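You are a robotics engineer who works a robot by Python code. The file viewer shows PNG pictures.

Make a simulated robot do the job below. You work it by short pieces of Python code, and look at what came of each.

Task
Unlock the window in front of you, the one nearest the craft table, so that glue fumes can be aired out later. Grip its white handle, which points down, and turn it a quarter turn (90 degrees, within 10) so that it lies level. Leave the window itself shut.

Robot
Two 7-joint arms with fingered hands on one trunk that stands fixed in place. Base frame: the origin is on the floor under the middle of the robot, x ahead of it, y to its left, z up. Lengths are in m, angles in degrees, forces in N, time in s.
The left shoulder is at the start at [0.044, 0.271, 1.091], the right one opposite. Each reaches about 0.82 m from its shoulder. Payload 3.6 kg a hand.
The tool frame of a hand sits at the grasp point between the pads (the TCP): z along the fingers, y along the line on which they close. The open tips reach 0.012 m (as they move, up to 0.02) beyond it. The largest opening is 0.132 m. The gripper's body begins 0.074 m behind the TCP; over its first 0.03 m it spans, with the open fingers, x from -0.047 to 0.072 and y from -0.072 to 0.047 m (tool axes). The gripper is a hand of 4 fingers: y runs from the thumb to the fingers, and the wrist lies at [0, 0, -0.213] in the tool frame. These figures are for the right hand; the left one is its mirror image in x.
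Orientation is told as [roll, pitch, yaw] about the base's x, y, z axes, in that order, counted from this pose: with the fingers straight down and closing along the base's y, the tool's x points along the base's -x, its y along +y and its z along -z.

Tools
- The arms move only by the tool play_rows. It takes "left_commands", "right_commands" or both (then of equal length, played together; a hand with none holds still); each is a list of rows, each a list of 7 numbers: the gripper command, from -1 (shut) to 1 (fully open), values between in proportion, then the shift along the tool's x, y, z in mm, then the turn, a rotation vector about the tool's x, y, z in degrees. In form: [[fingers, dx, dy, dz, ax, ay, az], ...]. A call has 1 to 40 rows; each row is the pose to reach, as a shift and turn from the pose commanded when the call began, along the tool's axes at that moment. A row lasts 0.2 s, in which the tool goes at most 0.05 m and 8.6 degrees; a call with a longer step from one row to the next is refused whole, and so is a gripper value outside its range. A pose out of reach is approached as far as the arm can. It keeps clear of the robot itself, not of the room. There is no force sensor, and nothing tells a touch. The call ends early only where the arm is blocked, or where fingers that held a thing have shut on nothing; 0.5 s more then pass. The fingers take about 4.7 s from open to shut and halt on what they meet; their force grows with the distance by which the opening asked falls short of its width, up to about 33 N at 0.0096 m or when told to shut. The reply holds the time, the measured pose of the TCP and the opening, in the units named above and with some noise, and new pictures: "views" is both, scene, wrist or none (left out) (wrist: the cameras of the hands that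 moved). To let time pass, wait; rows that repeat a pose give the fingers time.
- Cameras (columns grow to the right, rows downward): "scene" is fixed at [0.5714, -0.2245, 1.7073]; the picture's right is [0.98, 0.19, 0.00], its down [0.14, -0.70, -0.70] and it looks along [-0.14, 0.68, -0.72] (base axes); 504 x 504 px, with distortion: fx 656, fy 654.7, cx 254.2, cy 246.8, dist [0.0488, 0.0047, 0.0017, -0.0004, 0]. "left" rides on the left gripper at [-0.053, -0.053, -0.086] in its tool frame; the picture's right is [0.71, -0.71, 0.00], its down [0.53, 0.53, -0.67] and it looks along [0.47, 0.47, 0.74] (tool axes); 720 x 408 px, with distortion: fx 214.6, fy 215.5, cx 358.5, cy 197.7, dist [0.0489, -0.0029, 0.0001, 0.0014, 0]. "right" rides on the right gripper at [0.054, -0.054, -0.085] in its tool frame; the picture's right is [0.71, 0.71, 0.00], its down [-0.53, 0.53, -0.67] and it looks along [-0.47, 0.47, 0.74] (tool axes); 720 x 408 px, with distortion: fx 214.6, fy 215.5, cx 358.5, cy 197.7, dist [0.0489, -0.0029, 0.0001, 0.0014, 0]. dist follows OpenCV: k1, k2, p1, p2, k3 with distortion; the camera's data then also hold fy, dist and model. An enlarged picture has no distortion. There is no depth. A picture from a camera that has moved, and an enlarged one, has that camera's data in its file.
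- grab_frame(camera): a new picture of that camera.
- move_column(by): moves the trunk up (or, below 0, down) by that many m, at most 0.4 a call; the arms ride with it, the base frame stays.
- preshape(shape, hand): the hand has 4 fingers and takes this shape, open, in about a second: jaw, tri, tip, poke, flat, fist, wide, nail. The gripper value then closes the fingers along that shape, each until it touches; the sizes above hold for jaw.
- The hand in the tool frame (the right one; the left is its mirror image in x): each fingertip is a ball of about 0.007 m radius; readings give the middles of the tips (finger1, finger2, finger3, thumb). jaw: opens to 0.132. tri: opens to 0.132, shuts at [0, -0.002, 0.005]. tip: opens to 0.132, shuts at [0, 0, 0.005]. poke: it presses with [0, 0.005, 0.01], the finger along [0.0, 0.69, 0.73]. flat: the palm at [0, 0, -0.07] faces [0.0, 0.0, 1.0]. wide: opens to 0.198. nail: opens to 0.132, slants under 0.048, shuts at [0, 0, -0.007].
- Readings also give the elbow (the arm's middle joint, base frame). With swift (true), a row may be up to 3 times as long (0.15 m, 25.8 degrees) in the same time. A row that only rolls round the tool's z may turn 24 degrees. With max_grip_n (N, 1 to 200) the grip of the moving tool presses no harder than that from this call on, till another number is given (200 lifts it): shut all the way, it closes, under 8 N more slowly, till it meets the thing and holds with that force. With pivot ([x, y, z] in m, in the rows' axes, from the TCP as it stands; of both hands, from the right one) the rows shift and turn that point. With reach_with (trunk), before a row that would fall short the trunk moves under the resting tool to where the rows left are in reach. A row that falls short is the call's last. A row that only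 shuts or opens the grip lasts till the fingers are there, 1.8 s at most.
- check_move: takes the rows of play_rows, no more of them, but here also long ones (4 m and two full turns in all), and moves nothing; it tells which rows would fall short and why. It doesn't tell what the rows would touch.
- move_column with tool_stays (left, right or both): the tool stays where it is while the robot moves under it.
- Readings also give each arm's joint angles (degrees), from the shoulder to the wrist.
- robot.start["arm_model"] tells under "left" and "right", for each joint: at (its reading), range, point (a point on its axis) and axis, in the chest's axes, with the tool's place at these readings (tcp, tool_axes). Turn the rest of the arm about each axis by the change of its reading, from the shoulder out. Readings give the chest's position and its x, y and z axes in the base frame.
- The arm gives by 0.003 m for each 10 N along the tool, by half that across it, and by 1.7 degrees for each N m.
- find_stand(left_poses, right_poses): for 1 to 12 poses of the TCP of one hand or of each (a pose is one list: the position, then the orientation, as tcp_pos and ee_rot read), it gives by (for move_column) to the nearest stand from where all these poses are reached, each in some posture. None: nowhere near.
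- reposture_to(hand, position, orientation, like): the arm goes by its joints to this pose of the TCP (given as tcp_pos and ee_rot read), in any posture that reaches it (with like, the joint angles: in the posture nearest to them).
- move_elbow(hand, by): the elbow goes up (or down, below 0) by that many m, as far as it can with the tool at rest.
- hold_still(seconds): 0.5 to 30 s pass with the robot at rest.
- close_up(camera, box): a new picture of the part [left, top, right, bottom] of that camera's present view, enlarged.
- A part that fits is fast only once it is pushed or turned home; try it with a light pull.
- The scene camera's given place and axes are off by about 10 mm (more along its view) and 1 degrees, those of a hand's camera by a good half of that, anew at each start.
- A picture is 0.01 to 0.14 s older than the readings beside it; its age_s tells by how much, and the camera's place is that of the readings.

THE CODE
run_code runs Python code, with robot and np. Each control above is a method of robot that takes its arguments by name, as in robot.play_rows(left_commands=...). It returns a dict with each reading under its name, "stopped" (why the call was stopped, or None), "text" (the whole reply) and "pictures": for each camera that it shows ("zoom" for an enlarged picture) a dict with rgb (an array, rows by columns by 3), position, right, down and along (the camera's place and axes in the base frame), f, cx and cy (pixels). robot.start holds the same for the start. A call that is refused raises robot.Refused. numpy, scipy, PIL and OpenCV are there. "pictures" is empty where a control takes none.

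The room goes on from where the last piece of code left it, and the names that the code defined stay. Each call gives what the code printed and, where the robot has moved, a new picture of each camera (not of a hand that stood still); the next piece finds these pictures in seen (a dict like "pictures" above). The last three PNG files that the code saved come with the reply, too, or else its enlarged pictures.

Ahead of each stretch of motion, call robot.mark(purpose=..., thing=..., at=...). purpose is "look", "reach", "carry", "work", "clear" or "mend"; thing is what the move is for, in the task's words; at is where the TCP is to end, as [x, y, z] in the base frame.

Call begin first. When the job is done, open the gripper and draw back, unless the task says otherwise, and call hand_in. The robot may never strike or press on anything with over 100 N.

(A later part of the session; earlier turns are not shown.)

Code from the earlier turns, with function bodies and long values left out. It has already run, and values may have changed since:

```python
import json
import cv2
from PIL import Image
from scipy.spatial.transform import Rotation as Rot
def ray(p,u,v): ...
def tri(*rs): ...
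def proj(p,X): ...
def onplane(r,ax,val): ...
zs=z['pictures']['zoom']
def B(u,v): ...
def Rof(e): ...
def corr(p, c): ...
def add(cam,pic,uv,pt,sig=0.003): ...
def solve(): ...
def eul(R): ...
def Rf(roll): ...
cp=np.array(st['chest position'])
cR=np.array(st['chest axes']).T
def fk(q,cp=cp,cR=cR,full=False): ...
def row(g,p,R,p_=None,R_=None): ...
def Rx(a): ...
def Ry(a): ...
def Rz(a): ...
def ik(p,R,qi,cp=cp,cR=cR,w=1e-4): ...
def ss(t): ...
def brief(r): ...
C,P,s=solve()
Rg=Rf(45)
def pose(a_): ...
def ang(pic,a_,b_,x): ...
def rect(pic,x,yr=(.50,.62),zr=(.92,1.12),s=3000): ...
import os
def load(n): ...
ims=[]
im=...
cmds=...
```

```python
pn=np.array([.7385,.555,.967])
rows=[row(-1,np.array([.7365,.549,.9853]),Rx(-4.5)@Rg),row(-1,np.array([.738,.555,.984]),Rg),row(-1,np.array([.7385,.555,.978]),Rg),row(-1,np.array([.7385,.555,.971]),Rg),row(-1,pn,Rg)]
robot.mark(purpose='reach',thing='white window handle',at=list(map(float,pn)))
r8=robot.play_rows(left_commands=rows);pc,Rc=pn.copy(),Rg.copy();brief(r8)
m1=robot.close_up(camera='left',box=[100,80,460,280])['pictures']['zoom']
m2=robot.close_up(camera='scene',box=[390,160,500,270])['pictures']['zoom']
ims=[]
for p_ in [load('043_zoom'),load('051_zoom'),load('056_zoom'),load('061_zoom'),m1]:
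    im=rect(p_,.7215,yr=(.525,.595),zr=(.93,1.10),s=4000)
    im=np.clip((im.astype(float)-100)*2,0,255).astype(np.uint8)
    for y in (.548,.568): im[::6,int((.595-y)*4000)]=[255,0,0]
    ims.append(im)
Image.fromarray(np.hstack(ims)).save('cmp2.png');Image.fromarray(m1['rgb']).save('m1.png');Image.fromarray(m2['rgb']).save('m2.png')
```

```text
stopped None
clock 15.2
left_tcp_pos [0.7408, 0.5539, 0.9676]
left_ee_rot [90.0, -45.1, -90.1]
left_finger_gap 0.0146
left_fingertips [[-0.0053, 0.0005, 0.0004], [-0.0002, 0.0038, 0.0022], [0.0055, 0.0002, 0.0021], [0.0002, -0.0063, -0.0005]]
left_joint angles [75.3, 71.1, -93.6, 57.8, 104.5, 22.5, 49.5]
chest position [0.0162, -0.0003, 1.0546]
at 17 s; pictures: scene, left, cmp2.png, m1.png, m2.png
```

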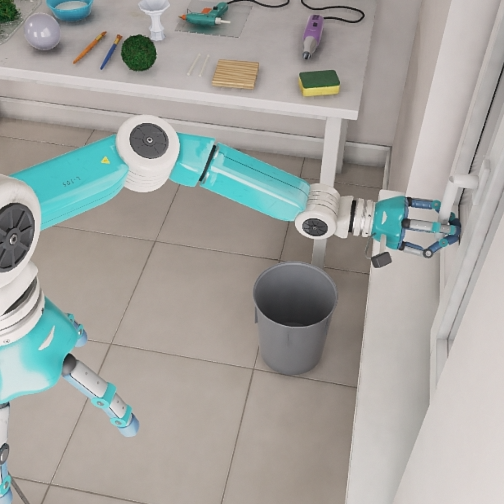

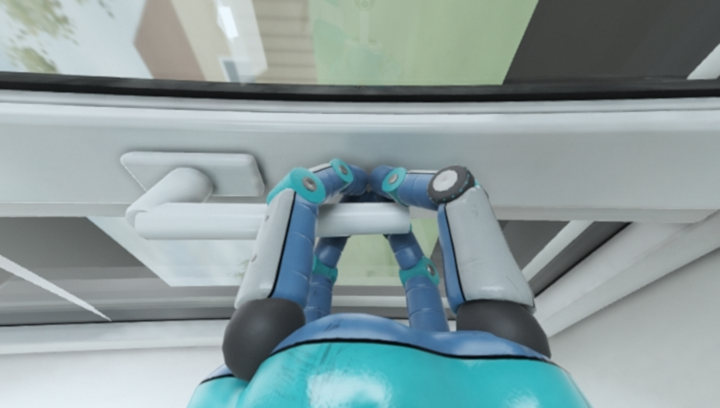

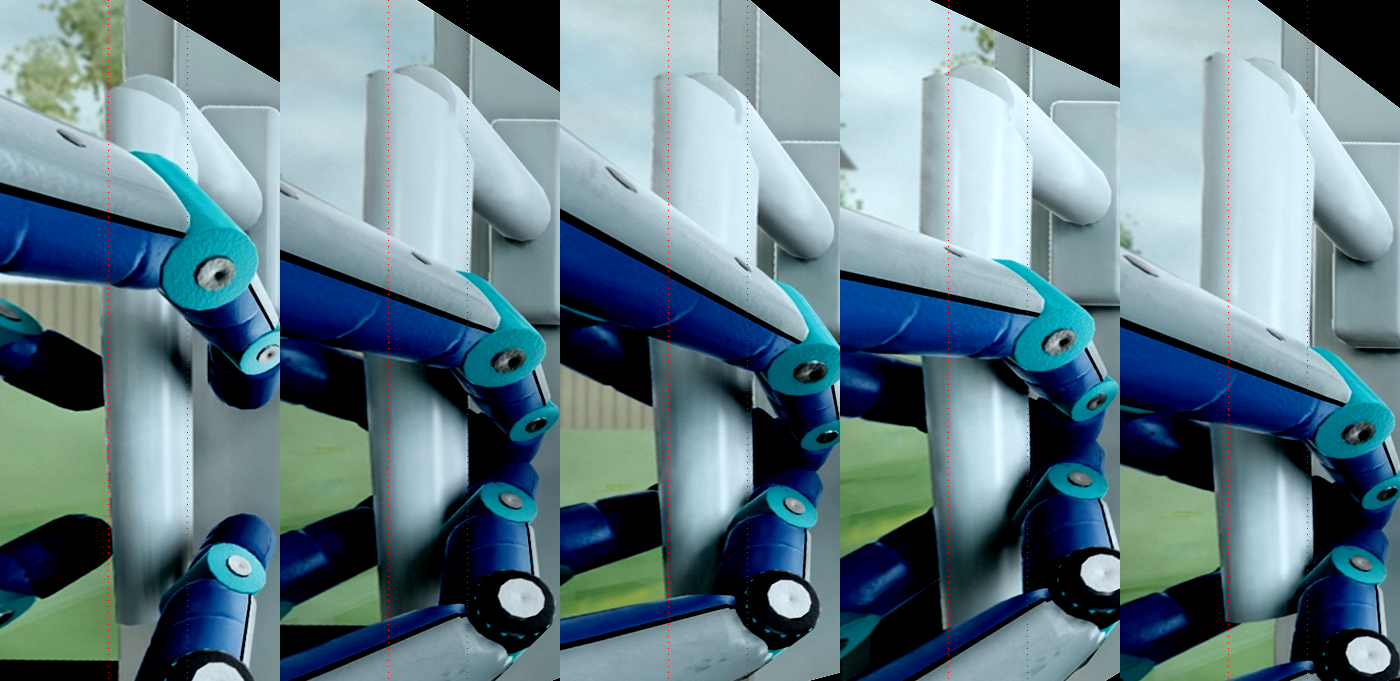

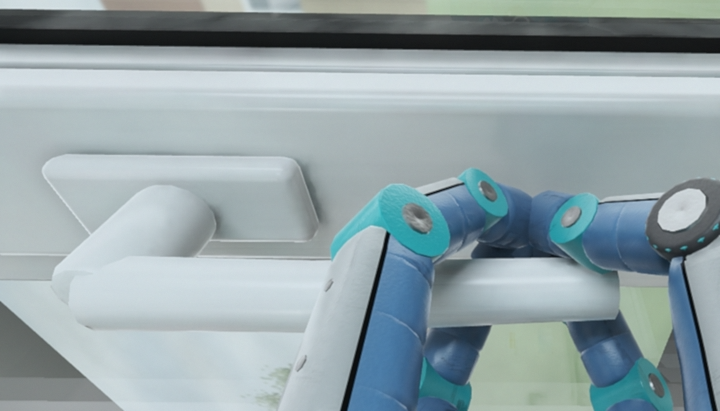

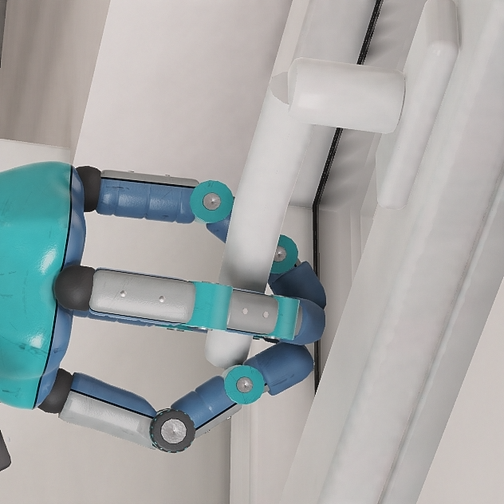

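```python
piv=np.array([.7425,.556,1.067]);arm=np.array([0,0,-.099])
robot.mark(purpose='work',thing='white window handle',at=list(map(float,pose(-90)[0])))
r9=robot.play_rows(left_commands=[row(-1,*pose(a_)) for a_ in (-2.5,-5,-7.5,-10)]);pc,Rc=pose(-10);brief(r9);print(pc,eul(Rc))
m1=robot.close_up(camera='left',box=[100,80,460,280])['pictures']['zoom']
m2=robot.close_up(camera='scene',box=[390,160,500,270])['pictures']['zoom']
```

```text
stopped stopped in row 1 (left hand): the held thing left the tool; the commanded pose is now the measured one
clock 17.8
left_tcp_pos [0.7384, 0.5541, 0.9671]
left_ee_rot [90.1, -45.5, -90.2]
left_finger_gap 0.0056
left_fingertips [[-0.0065, -0.0005, 0.0061], [0.0002, 0.0066, 0.0072], [0.0072, -0.0001, 0.0067], [-0.0005, -0.0119, 0.0039]]
left_joint angles [75.2, 71.0, -93.5, 57.5, 104.2, 22.4, 50.1]
chest position [0.0161, 0.0, 1.0547]
[0.7425     0.53880883 0.96950403] [ 90. -55. -90.]
at 18 s; pictures: scene, left, 069_zoom.png, 070_zoom.png
```

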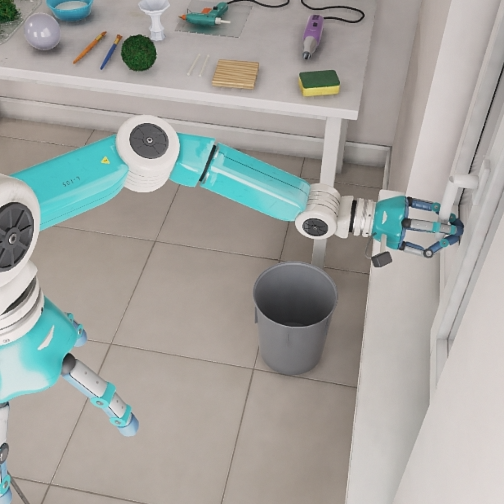

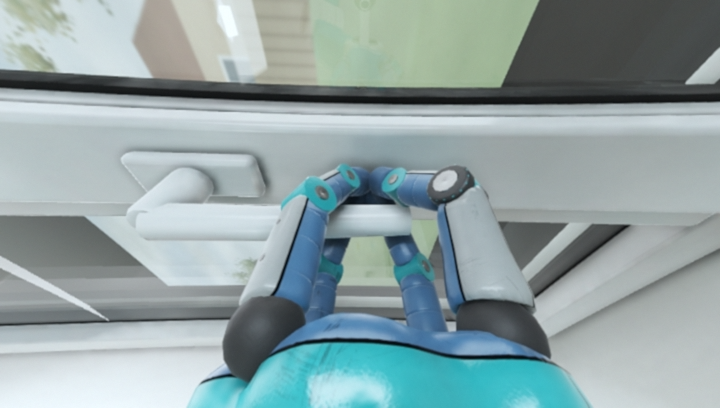

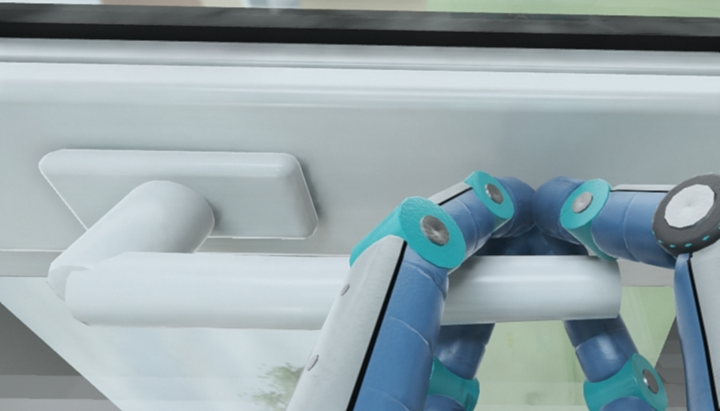

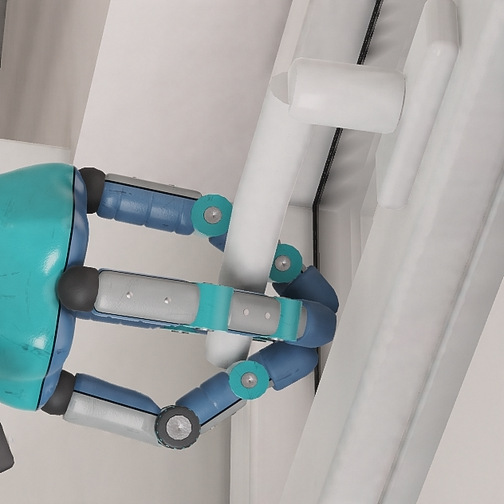

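```python
pc=np.array([.739,.554,.9673]);Rc=Rof([90.05,-45.4,-90.1])
piv=np.array([.741,.556,1.067]);arm=np.array([0,0,-.099])
r9=robot.play_rows(left_commands=[row(-1,*pose(a_)) for a_ in (-3,-5.5,-8,-10)]);brief(r9)
if r9['stopped'] is None: pc,Rc=pose(-10)
print(pc,eul(Rc))
m1=robot.close_up(camera='left',box=[100,80,460,280])['pictures']['zoom']
m2=robot.close_up(camera='scene',box=[390,160,500,270])['pictures']['zoom']
```

```text
stopped None
clock 19.1
left_tcp_pos [0.7414, 0.5473, 0.9699]
left_ee_rot [90.1, -54.5, -89.5]
left_finger_gap 0.0
left_fingertips [[-0.0059, 0.0001, 0.0057], [-0.0004, 0.0064, 0.0056], [0.0086, 0.0003, 0.0074], [0.0007, -0.0071, 0.0063]]
left_joint angles [74.6, 71.4, -90.8, 59.8, 109.9, 21.4, 51.4]
chest position [0.0161, 0.0013, 1.0539]
[0.741      0.53880883 0.96950403] [ 90. -55. -90.]
at 19 s; pictures: scene, left, 073_zoom.png, 074_zoom.png
```

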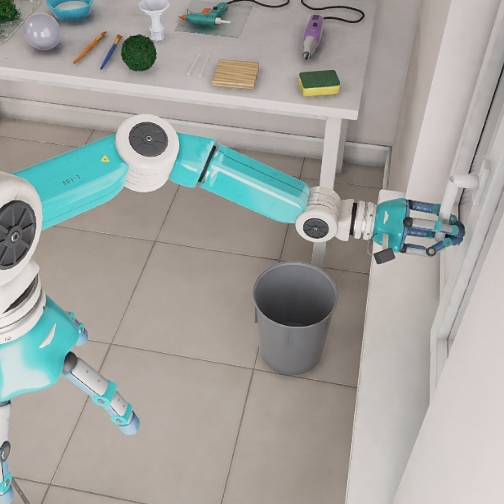

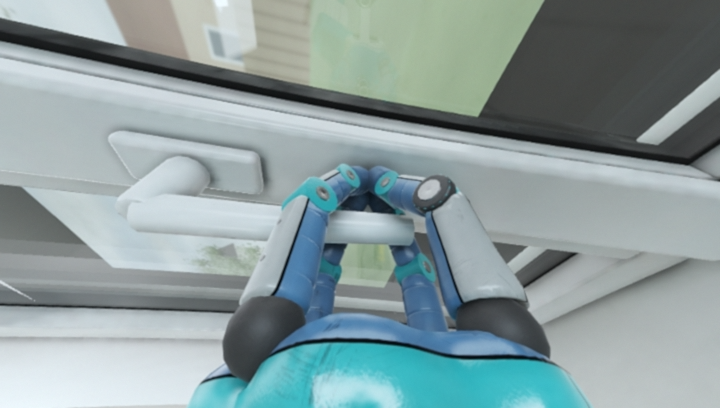

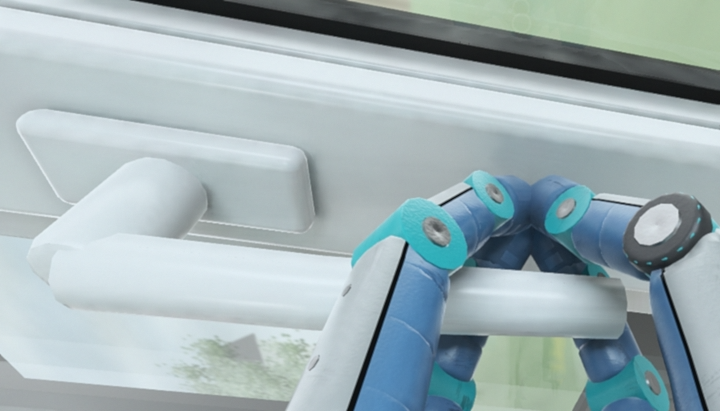

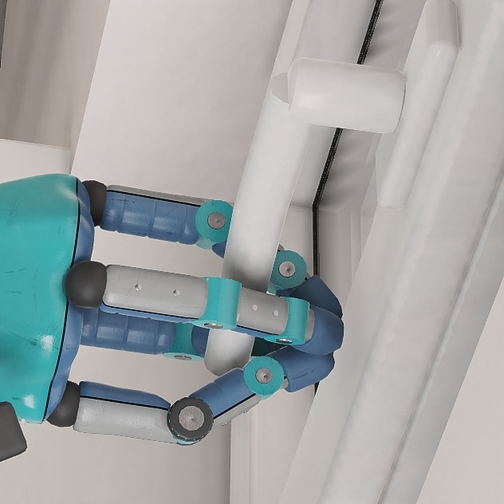

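```python
r10=robot.play_rows(left_commands=[row(-1,*pose(a_)) for a_ in (-12.5,-15,-17.5)]);brief(r10)
if r10['stopped'] is None: pc,Rc=pose(-17.5)
print(pc,eul(Rc),'lag',(np.array(r10['left_tcp_pos'])-pc).round(4))
m1=robot.close_up(camera='left',box=[100,80,460,280])['pictures']['zoom']
m2=robot.close_up(camera='scene',box=[390,160,500,270])['pictures']['zoom']
```

```text
stopped None
clock 20.1
left_tcp_pos [0.7405, 0.5342, 0.9719]
left_ee_rot [89.8, -62.1, -89.6]
left_finger_gap 0.0003
left_fingertips [[-0.0072, -0.0009, 0.0048], [-0.0002, 0.0074, 0.005], [0.0086, 0.0003, 0.0074], [0.0003, -0.0067, 0.0043]]
left_joint angles [74.2, 71.8, -88.9, 62.8, 116.0, 21.1, 51.3]
chest position [0.0163, 0.0013, 1.0538]
[0.741      0.52623013 0.97258202] [ 90.  -62.5 -90. ] lag [-0.0005  0.008  -0.0007]
at 20 s; pictures: scene, left, 077_zoom.png, 078_zoom.png
```

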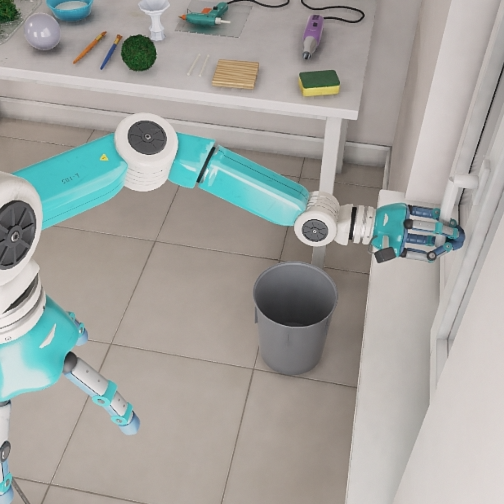

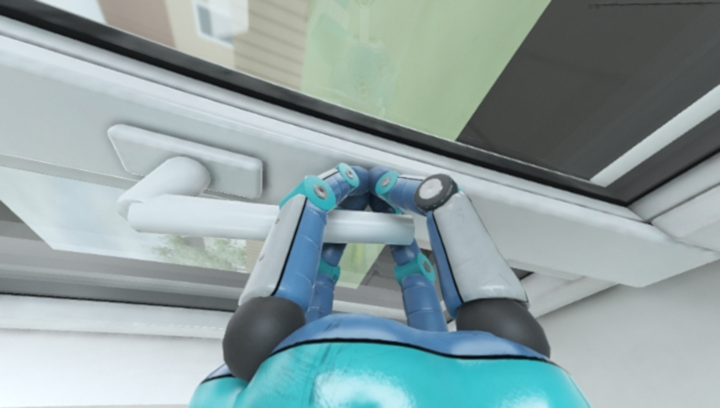

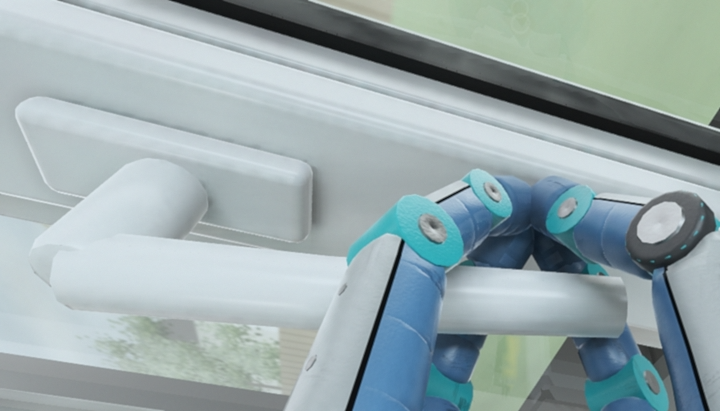

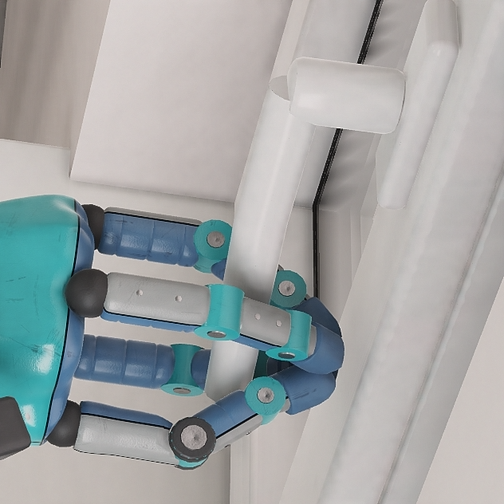

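```python
def pose2(a_):
    t=np.clip((-a_-17.5)/25,0,1)
    return piv+[0.001*t,0,0]+Rx(a_)@[0,0,-.099+.001*t],Rx(a_+3*t)@Rg
angs=list(np.linspace(-21,-88,18))+[-90.5]
robot.mark(purpose='work',thing='white window handle',at=list(map(float,pose2(-90.5)[0])))
r11=robot.play_rows(left_commands=[row(-1,*pose2(a_)) for a_ in angs]);brief(r11)
if r11['stopped'] is None: pc,Rc=pose2(angs[-1])
print(pc,'lag',(np.array(r11['left_tcp_pos'])-pc).round(4))
m1=robot.close_up(camera='left',box=[100,80,460,280])['pictures']['zoom']
m2=robot.close_up(camera='scene',box=[390,160,500,270])['pictures']['zoom']
```

```text
stopped None
clock 24.2
left_tcp_pos [0.743, 0.4584, 1.0646]
left_ee_rot [-90.4, -47.7, 90.2]
left_finger_gap 0.0039
left_fingertips [[-0.0071, -0.0002, 0.0046], [-0.0006, 0.008, 0.0037], [0.0098, 0.0003, 0.0068], [0.0011, -0.0083, 0.0036]]
left_joint angles [81.8, 75.2, -81.7, 77.5, 163.8, 20.7, 70.3]
chest position [0.0182, 0.0005, 1.0547]
[0.742      0.45800373 1.0678552 ] lag [ 0.001   0.0004 -0.0033]
at 24 s; pictures: scene, left, 081_zoom.png, 082_zoom.png
```

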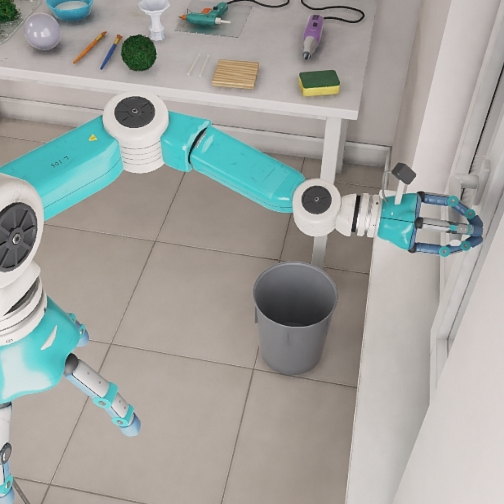

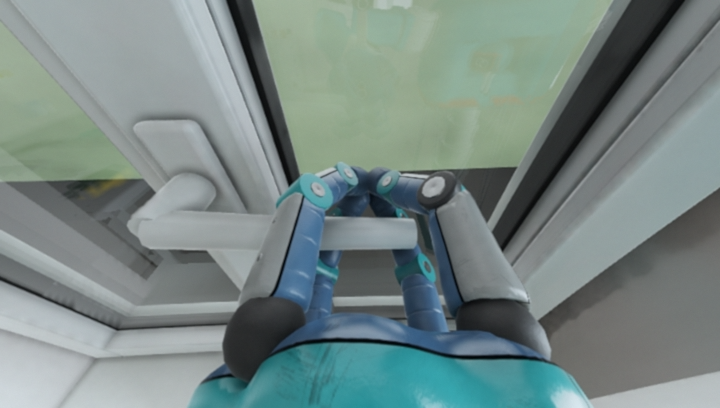

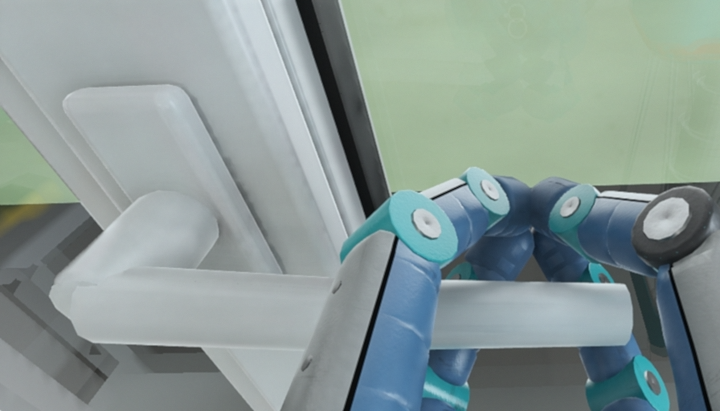

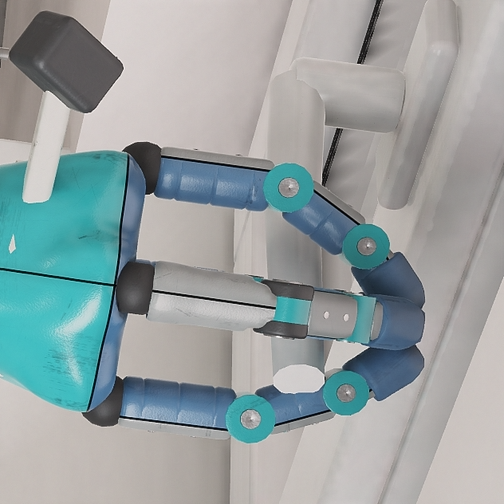

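```python
m2c=corr(m2,C[0])
pv=np.array([0,P['tip'][1],1.067])
for a_ in (0,-80,-83,-86,-90):
    X=pv+Rx(a_)@(P['tip']-pv)-[0.0014,0,0];print(a_,X.round(4),proj(m2c,X).round(0))
print(tri(ray(m2c,297,378),ray(corr(m1,C[1]),628,314)))
print('top',ang(m1,(135,267),(622,284),.7215),'\nbot',ang(m1,(85,343),(625,346),.7215))
print('plate',ang(m1,(190,95),(283,272),.76))
```

```text
0 [0.7215 0.5582 0.9454] [[226. 351.]]
-80 [0.7215 0.4385 1.0459] [[292. 400.]]
-83 [0.7215 0.4376 1.0522] [[297. 387.]]
-86 [0.7215 0.437  1.0585] [[301. 374.]]
-90 [0.7215 0.4367 1.067 ] [[308. 355.]]
(array([0.72006801, 0.43582013, 1.05749716]), [0.00035951964160574524, 0.000359519641605854])
top (-84.4, array([0.7215, 0.5466, 1.0767]), array([0.7215, 0.4378, 1.0661])) 
bot (-86.8, array([0.7215, 0.5768, 1.05  ]), array([0.7215, 0.4342, 1.0419]))
plate (0.8, array([0.76  , 0.5432, 1.0996]), array([0.76  , 0.5441, 1.0361]))
at 24 s; pictures: none, as the robot has not moved
```

```python
def pose3(a_,x): return np.array([x,.556,1.067])+Rx(a_)@[0,0,-.098],Rx(a_+3.5)@Rg
seq=[pose3(-92,.7435),pose3(-93.3,.745),pose3(-94.2,.7455)]
rows=[row(-1,*s_) for s_ in seq]
ck=robot.check_move(left_commands=rows+[row(0,np.array([.60,.458,1.068]),seq[-1][1])]);print(ck['text'])
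if 'fall short' not in robot.check_move(left_commands=rows)['text']:
    robot.mark(purpose='work',thing='white window handle',at=list(map(float,seq[-1][0])))
    r12=robot.play_rows(left_commands=rows);brief(r12)
    if r12['stopped'] is None: pc,Rc=seq[-1]
    print(pc,'lag',(np.array(r12['left_tcp_pos'])-pc).round(4))
    m1=robot.close_up(camera='left',box=[100,80,460,280])['pictures']['zoom']
    m2=robot.close_up(camera='scene',box=[390,160,500,270])['pictures']['zoom']
```

```text
every row is in reach
left fingertips at the last pose, as now bent (base frame): [[0.605, 0.464, 1.073], [0.605, 0.464, 1.062], [0.608, 0.452, 1.061], [0.605, 0.453, 1.074]]
stopped None
clock 25.1
left_tcp_pos [0.7458, 0.459, 1.071]
left_ee_rot [-90.4, -44.6, 90.5]
left_finger_gap 0.0043
left_fingertips [[-0.0071, -0.0002, 0.0046], [-0.0006, 0.008, 0.0037], [0.0082, 0.0, 0.0062], [0.0011, -0.0083, 0.0036]]
left_joint angles [85.3, 74.9, -85.9, 76.4, 163.7, 20.7, 75.9]
chest position [0.0179, 0.0005, 1.0547]
[0.7455     0.45826318 1.07417734] lag [ 0.0003  0.0007 -0.0032]
at 25 s; pictures: scene, left, 087_zoom.png, 088_zoom.png
```

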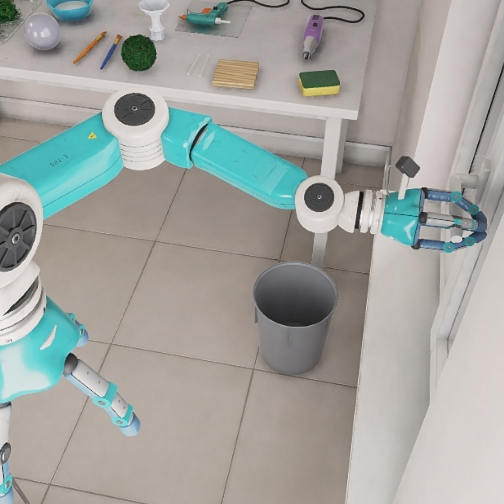

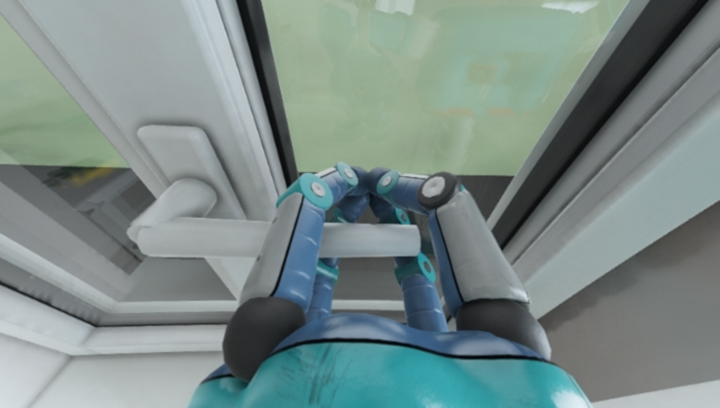

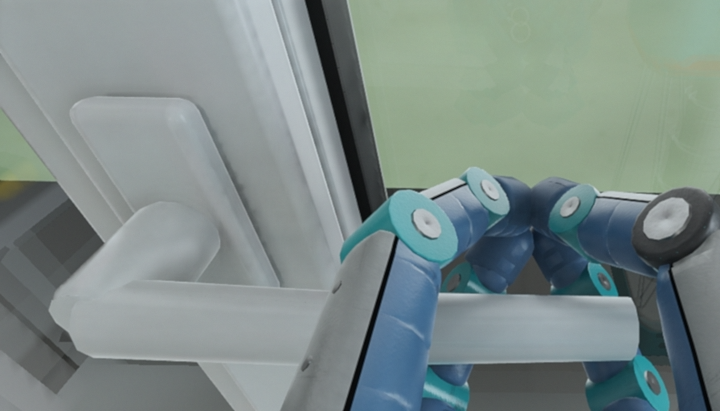

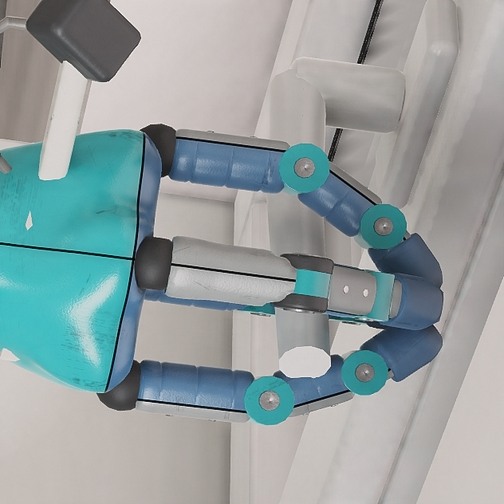

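```python
pn=np.array([.7455,.458,1.066])
robot.mark(purpose='clear',thing='white window handle',at=[0.58,0.458,1.066])
r13=robot.play_rows(left_commands=[row(-.9,(pc+pn)/2,Rc),row(-.8,pn,Rc),row(-.3,pn,Rc),row(.15,pn,Rc)]);brief(r13)
if r13['stopped'] is None: pc=pn
m2=robot.close_up(camera='scene',box=[390,160,500,270])['pictures']['zoom']
```

```text
stopped None
clock 26.8
left_tcp_pos [0.746, 0.4597, 1.0662]
left_ee_rot [-89.9, -44.2, 90.1]
left_finger_gap 0.0757
left_fingertips [[-0.045, 0.0001, 0.0046], [0.0005, 0.0453, 0.0052], [0.0442, 0.0001, 0.0054], [0.0005, -0.0437, 0.0046]]
left_joint angles [86.8, 74.7, -89.1, 76.1, 161.9, 20.9, 79.6]
chest position [0.0165, -0.001, 1.0539]
at 27 s; pictures: scene, left, 091_zoom.png
```

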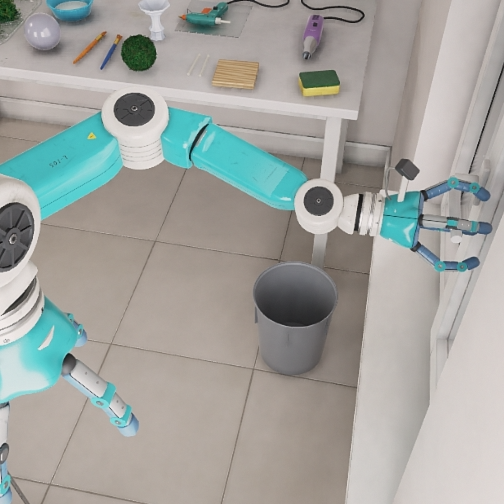

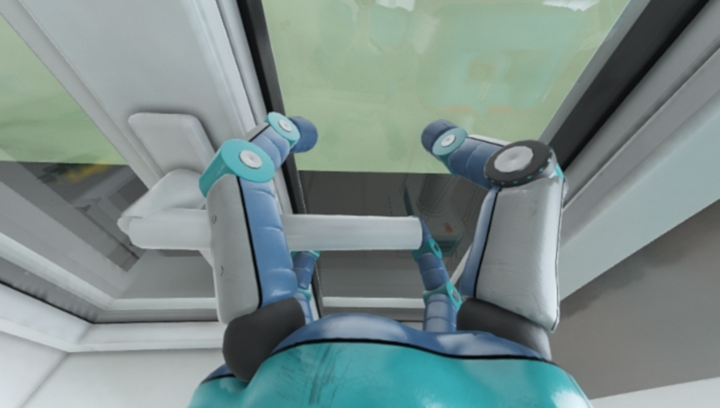

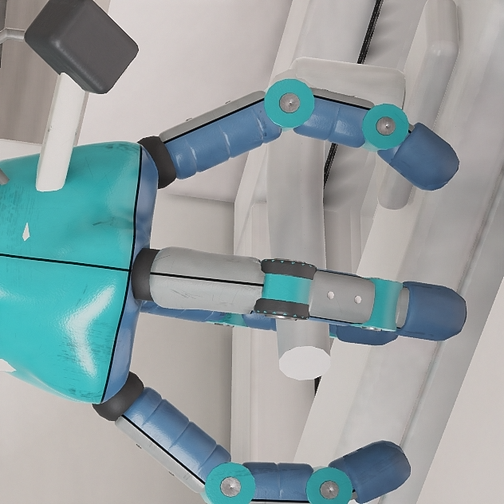

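```python
pn=np.array([.59,.458,1.066]);n=9
rows=[row(.15+.85*i/n,pc+(pn-pc)*ss(i/n),Rc) for i in range(1,n+1)]
ck=robot.check_move(left_commands=rows);print(ck['text'])
if 'fall short' not in ck['text']:
    robot.mark(purpose='clear',thing='white window handle',at=list(map(float,pn)))
    r14=robot.play_rows(left_commands=rows);brief(r14);pc=pn
    e1=robot.close_up(camera='left',box=[200,20,460,180])['pictures']['zoom']
    e2=robot.close_up(camera='scene',box=[400,140,504,260])['pictures']['zoom']
    Image.fromarray(e1['rgb']).save('e1.png');Image.fromarray(np.hstack([zs['rgb'],e2['rgb']])).save('e2.png')
```

```text
every row is in reach
left fingertips at the last pose, as now bent (base frame): [[0.596, 0.491, 1.097], [0.596, 0.49, 1.033], [0.596, 0.427, 1.035], [0.596, 0.428, 1.097]]
stopped None
clock 29.0
left_tcp_pos [0.5899, 0.458, 1.0665]
left_ee_rot [-89.9, -44.1, 90.1]
left_finger_gap 0.1315
left_fingertips [[-0.0729, 0.0002, 0.0051], [0.0003, 0.073, 0.0058], [0.073, -0.0002, 0.0048], [0.0001, -0.0732, 0.0053]]
left_joint angles [82.8, 101.3, -88.3, 116.2, 163.1, 34.8, 77.1]
chest position [0.0164, -0.001, 1.0539]
at 29 s; pictures: scene, left, e1.png, e2.png
```

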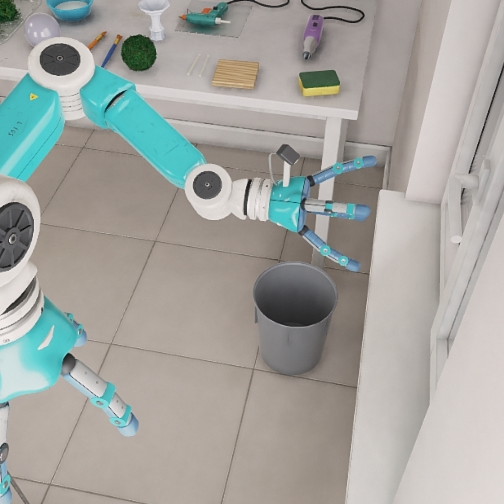

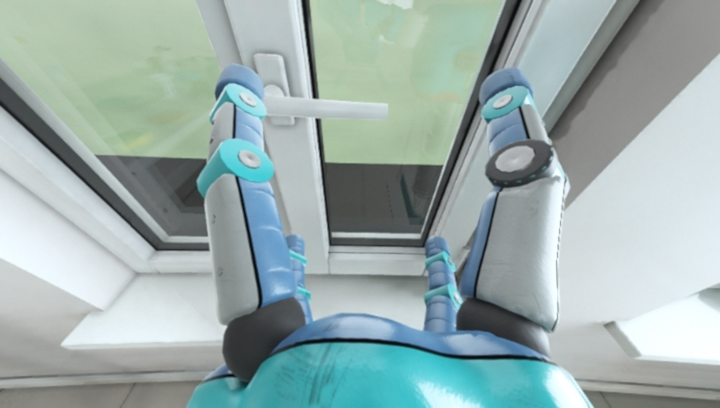

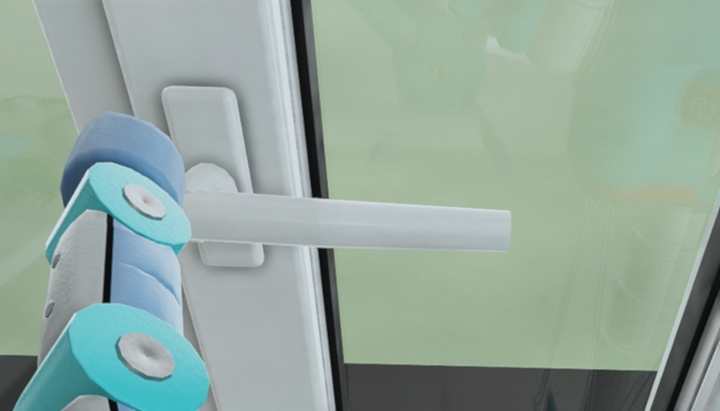

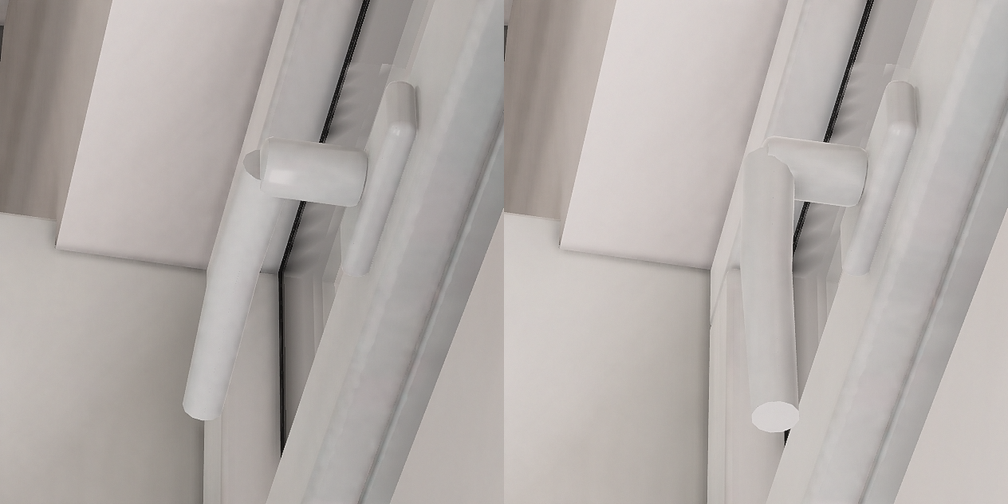

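```python
X,e=tri(ray(corr(e2,C[0]),775-504,416),ray(corr(e1,C[1]),510,231));print(X,e,'angle',np.degrees(np.arctan2(.558-X[1],1.067-X[2])))
print(ang(e1,(195,191),(510,211),.7215)[0],ang(e1,(195,240),(508,251),.7215)[0])
A=cv2.cvtColor(zs['rgb'],cv2.COLOR_RGB2GRAY);Bq=cv2.cvtColor(e2['rgb'],cv2.COLOR_RGB2GRAY)
m=cv2.matchTemplate(Bq[60:290,330:440],A[75:275,345:425],cv2.TM_CCOEFF_NORMED);print('plate shift px',np.array(cv2.minMaxLoc(m)[3])-15,'mm/px',1000/2757)
```

```text
[0.72040176 0.43431348 1.06479205] [0.001092352111600471, 0.0010923521116005168] angle 88.97731192703581
-87.4 -88.9
plate shift px [-4  0] mm/px 0.36271309394269136
at 29 s; pictures: none, as the robot has not moved
```

Request:
hand_in()

```text
Handed in.
```

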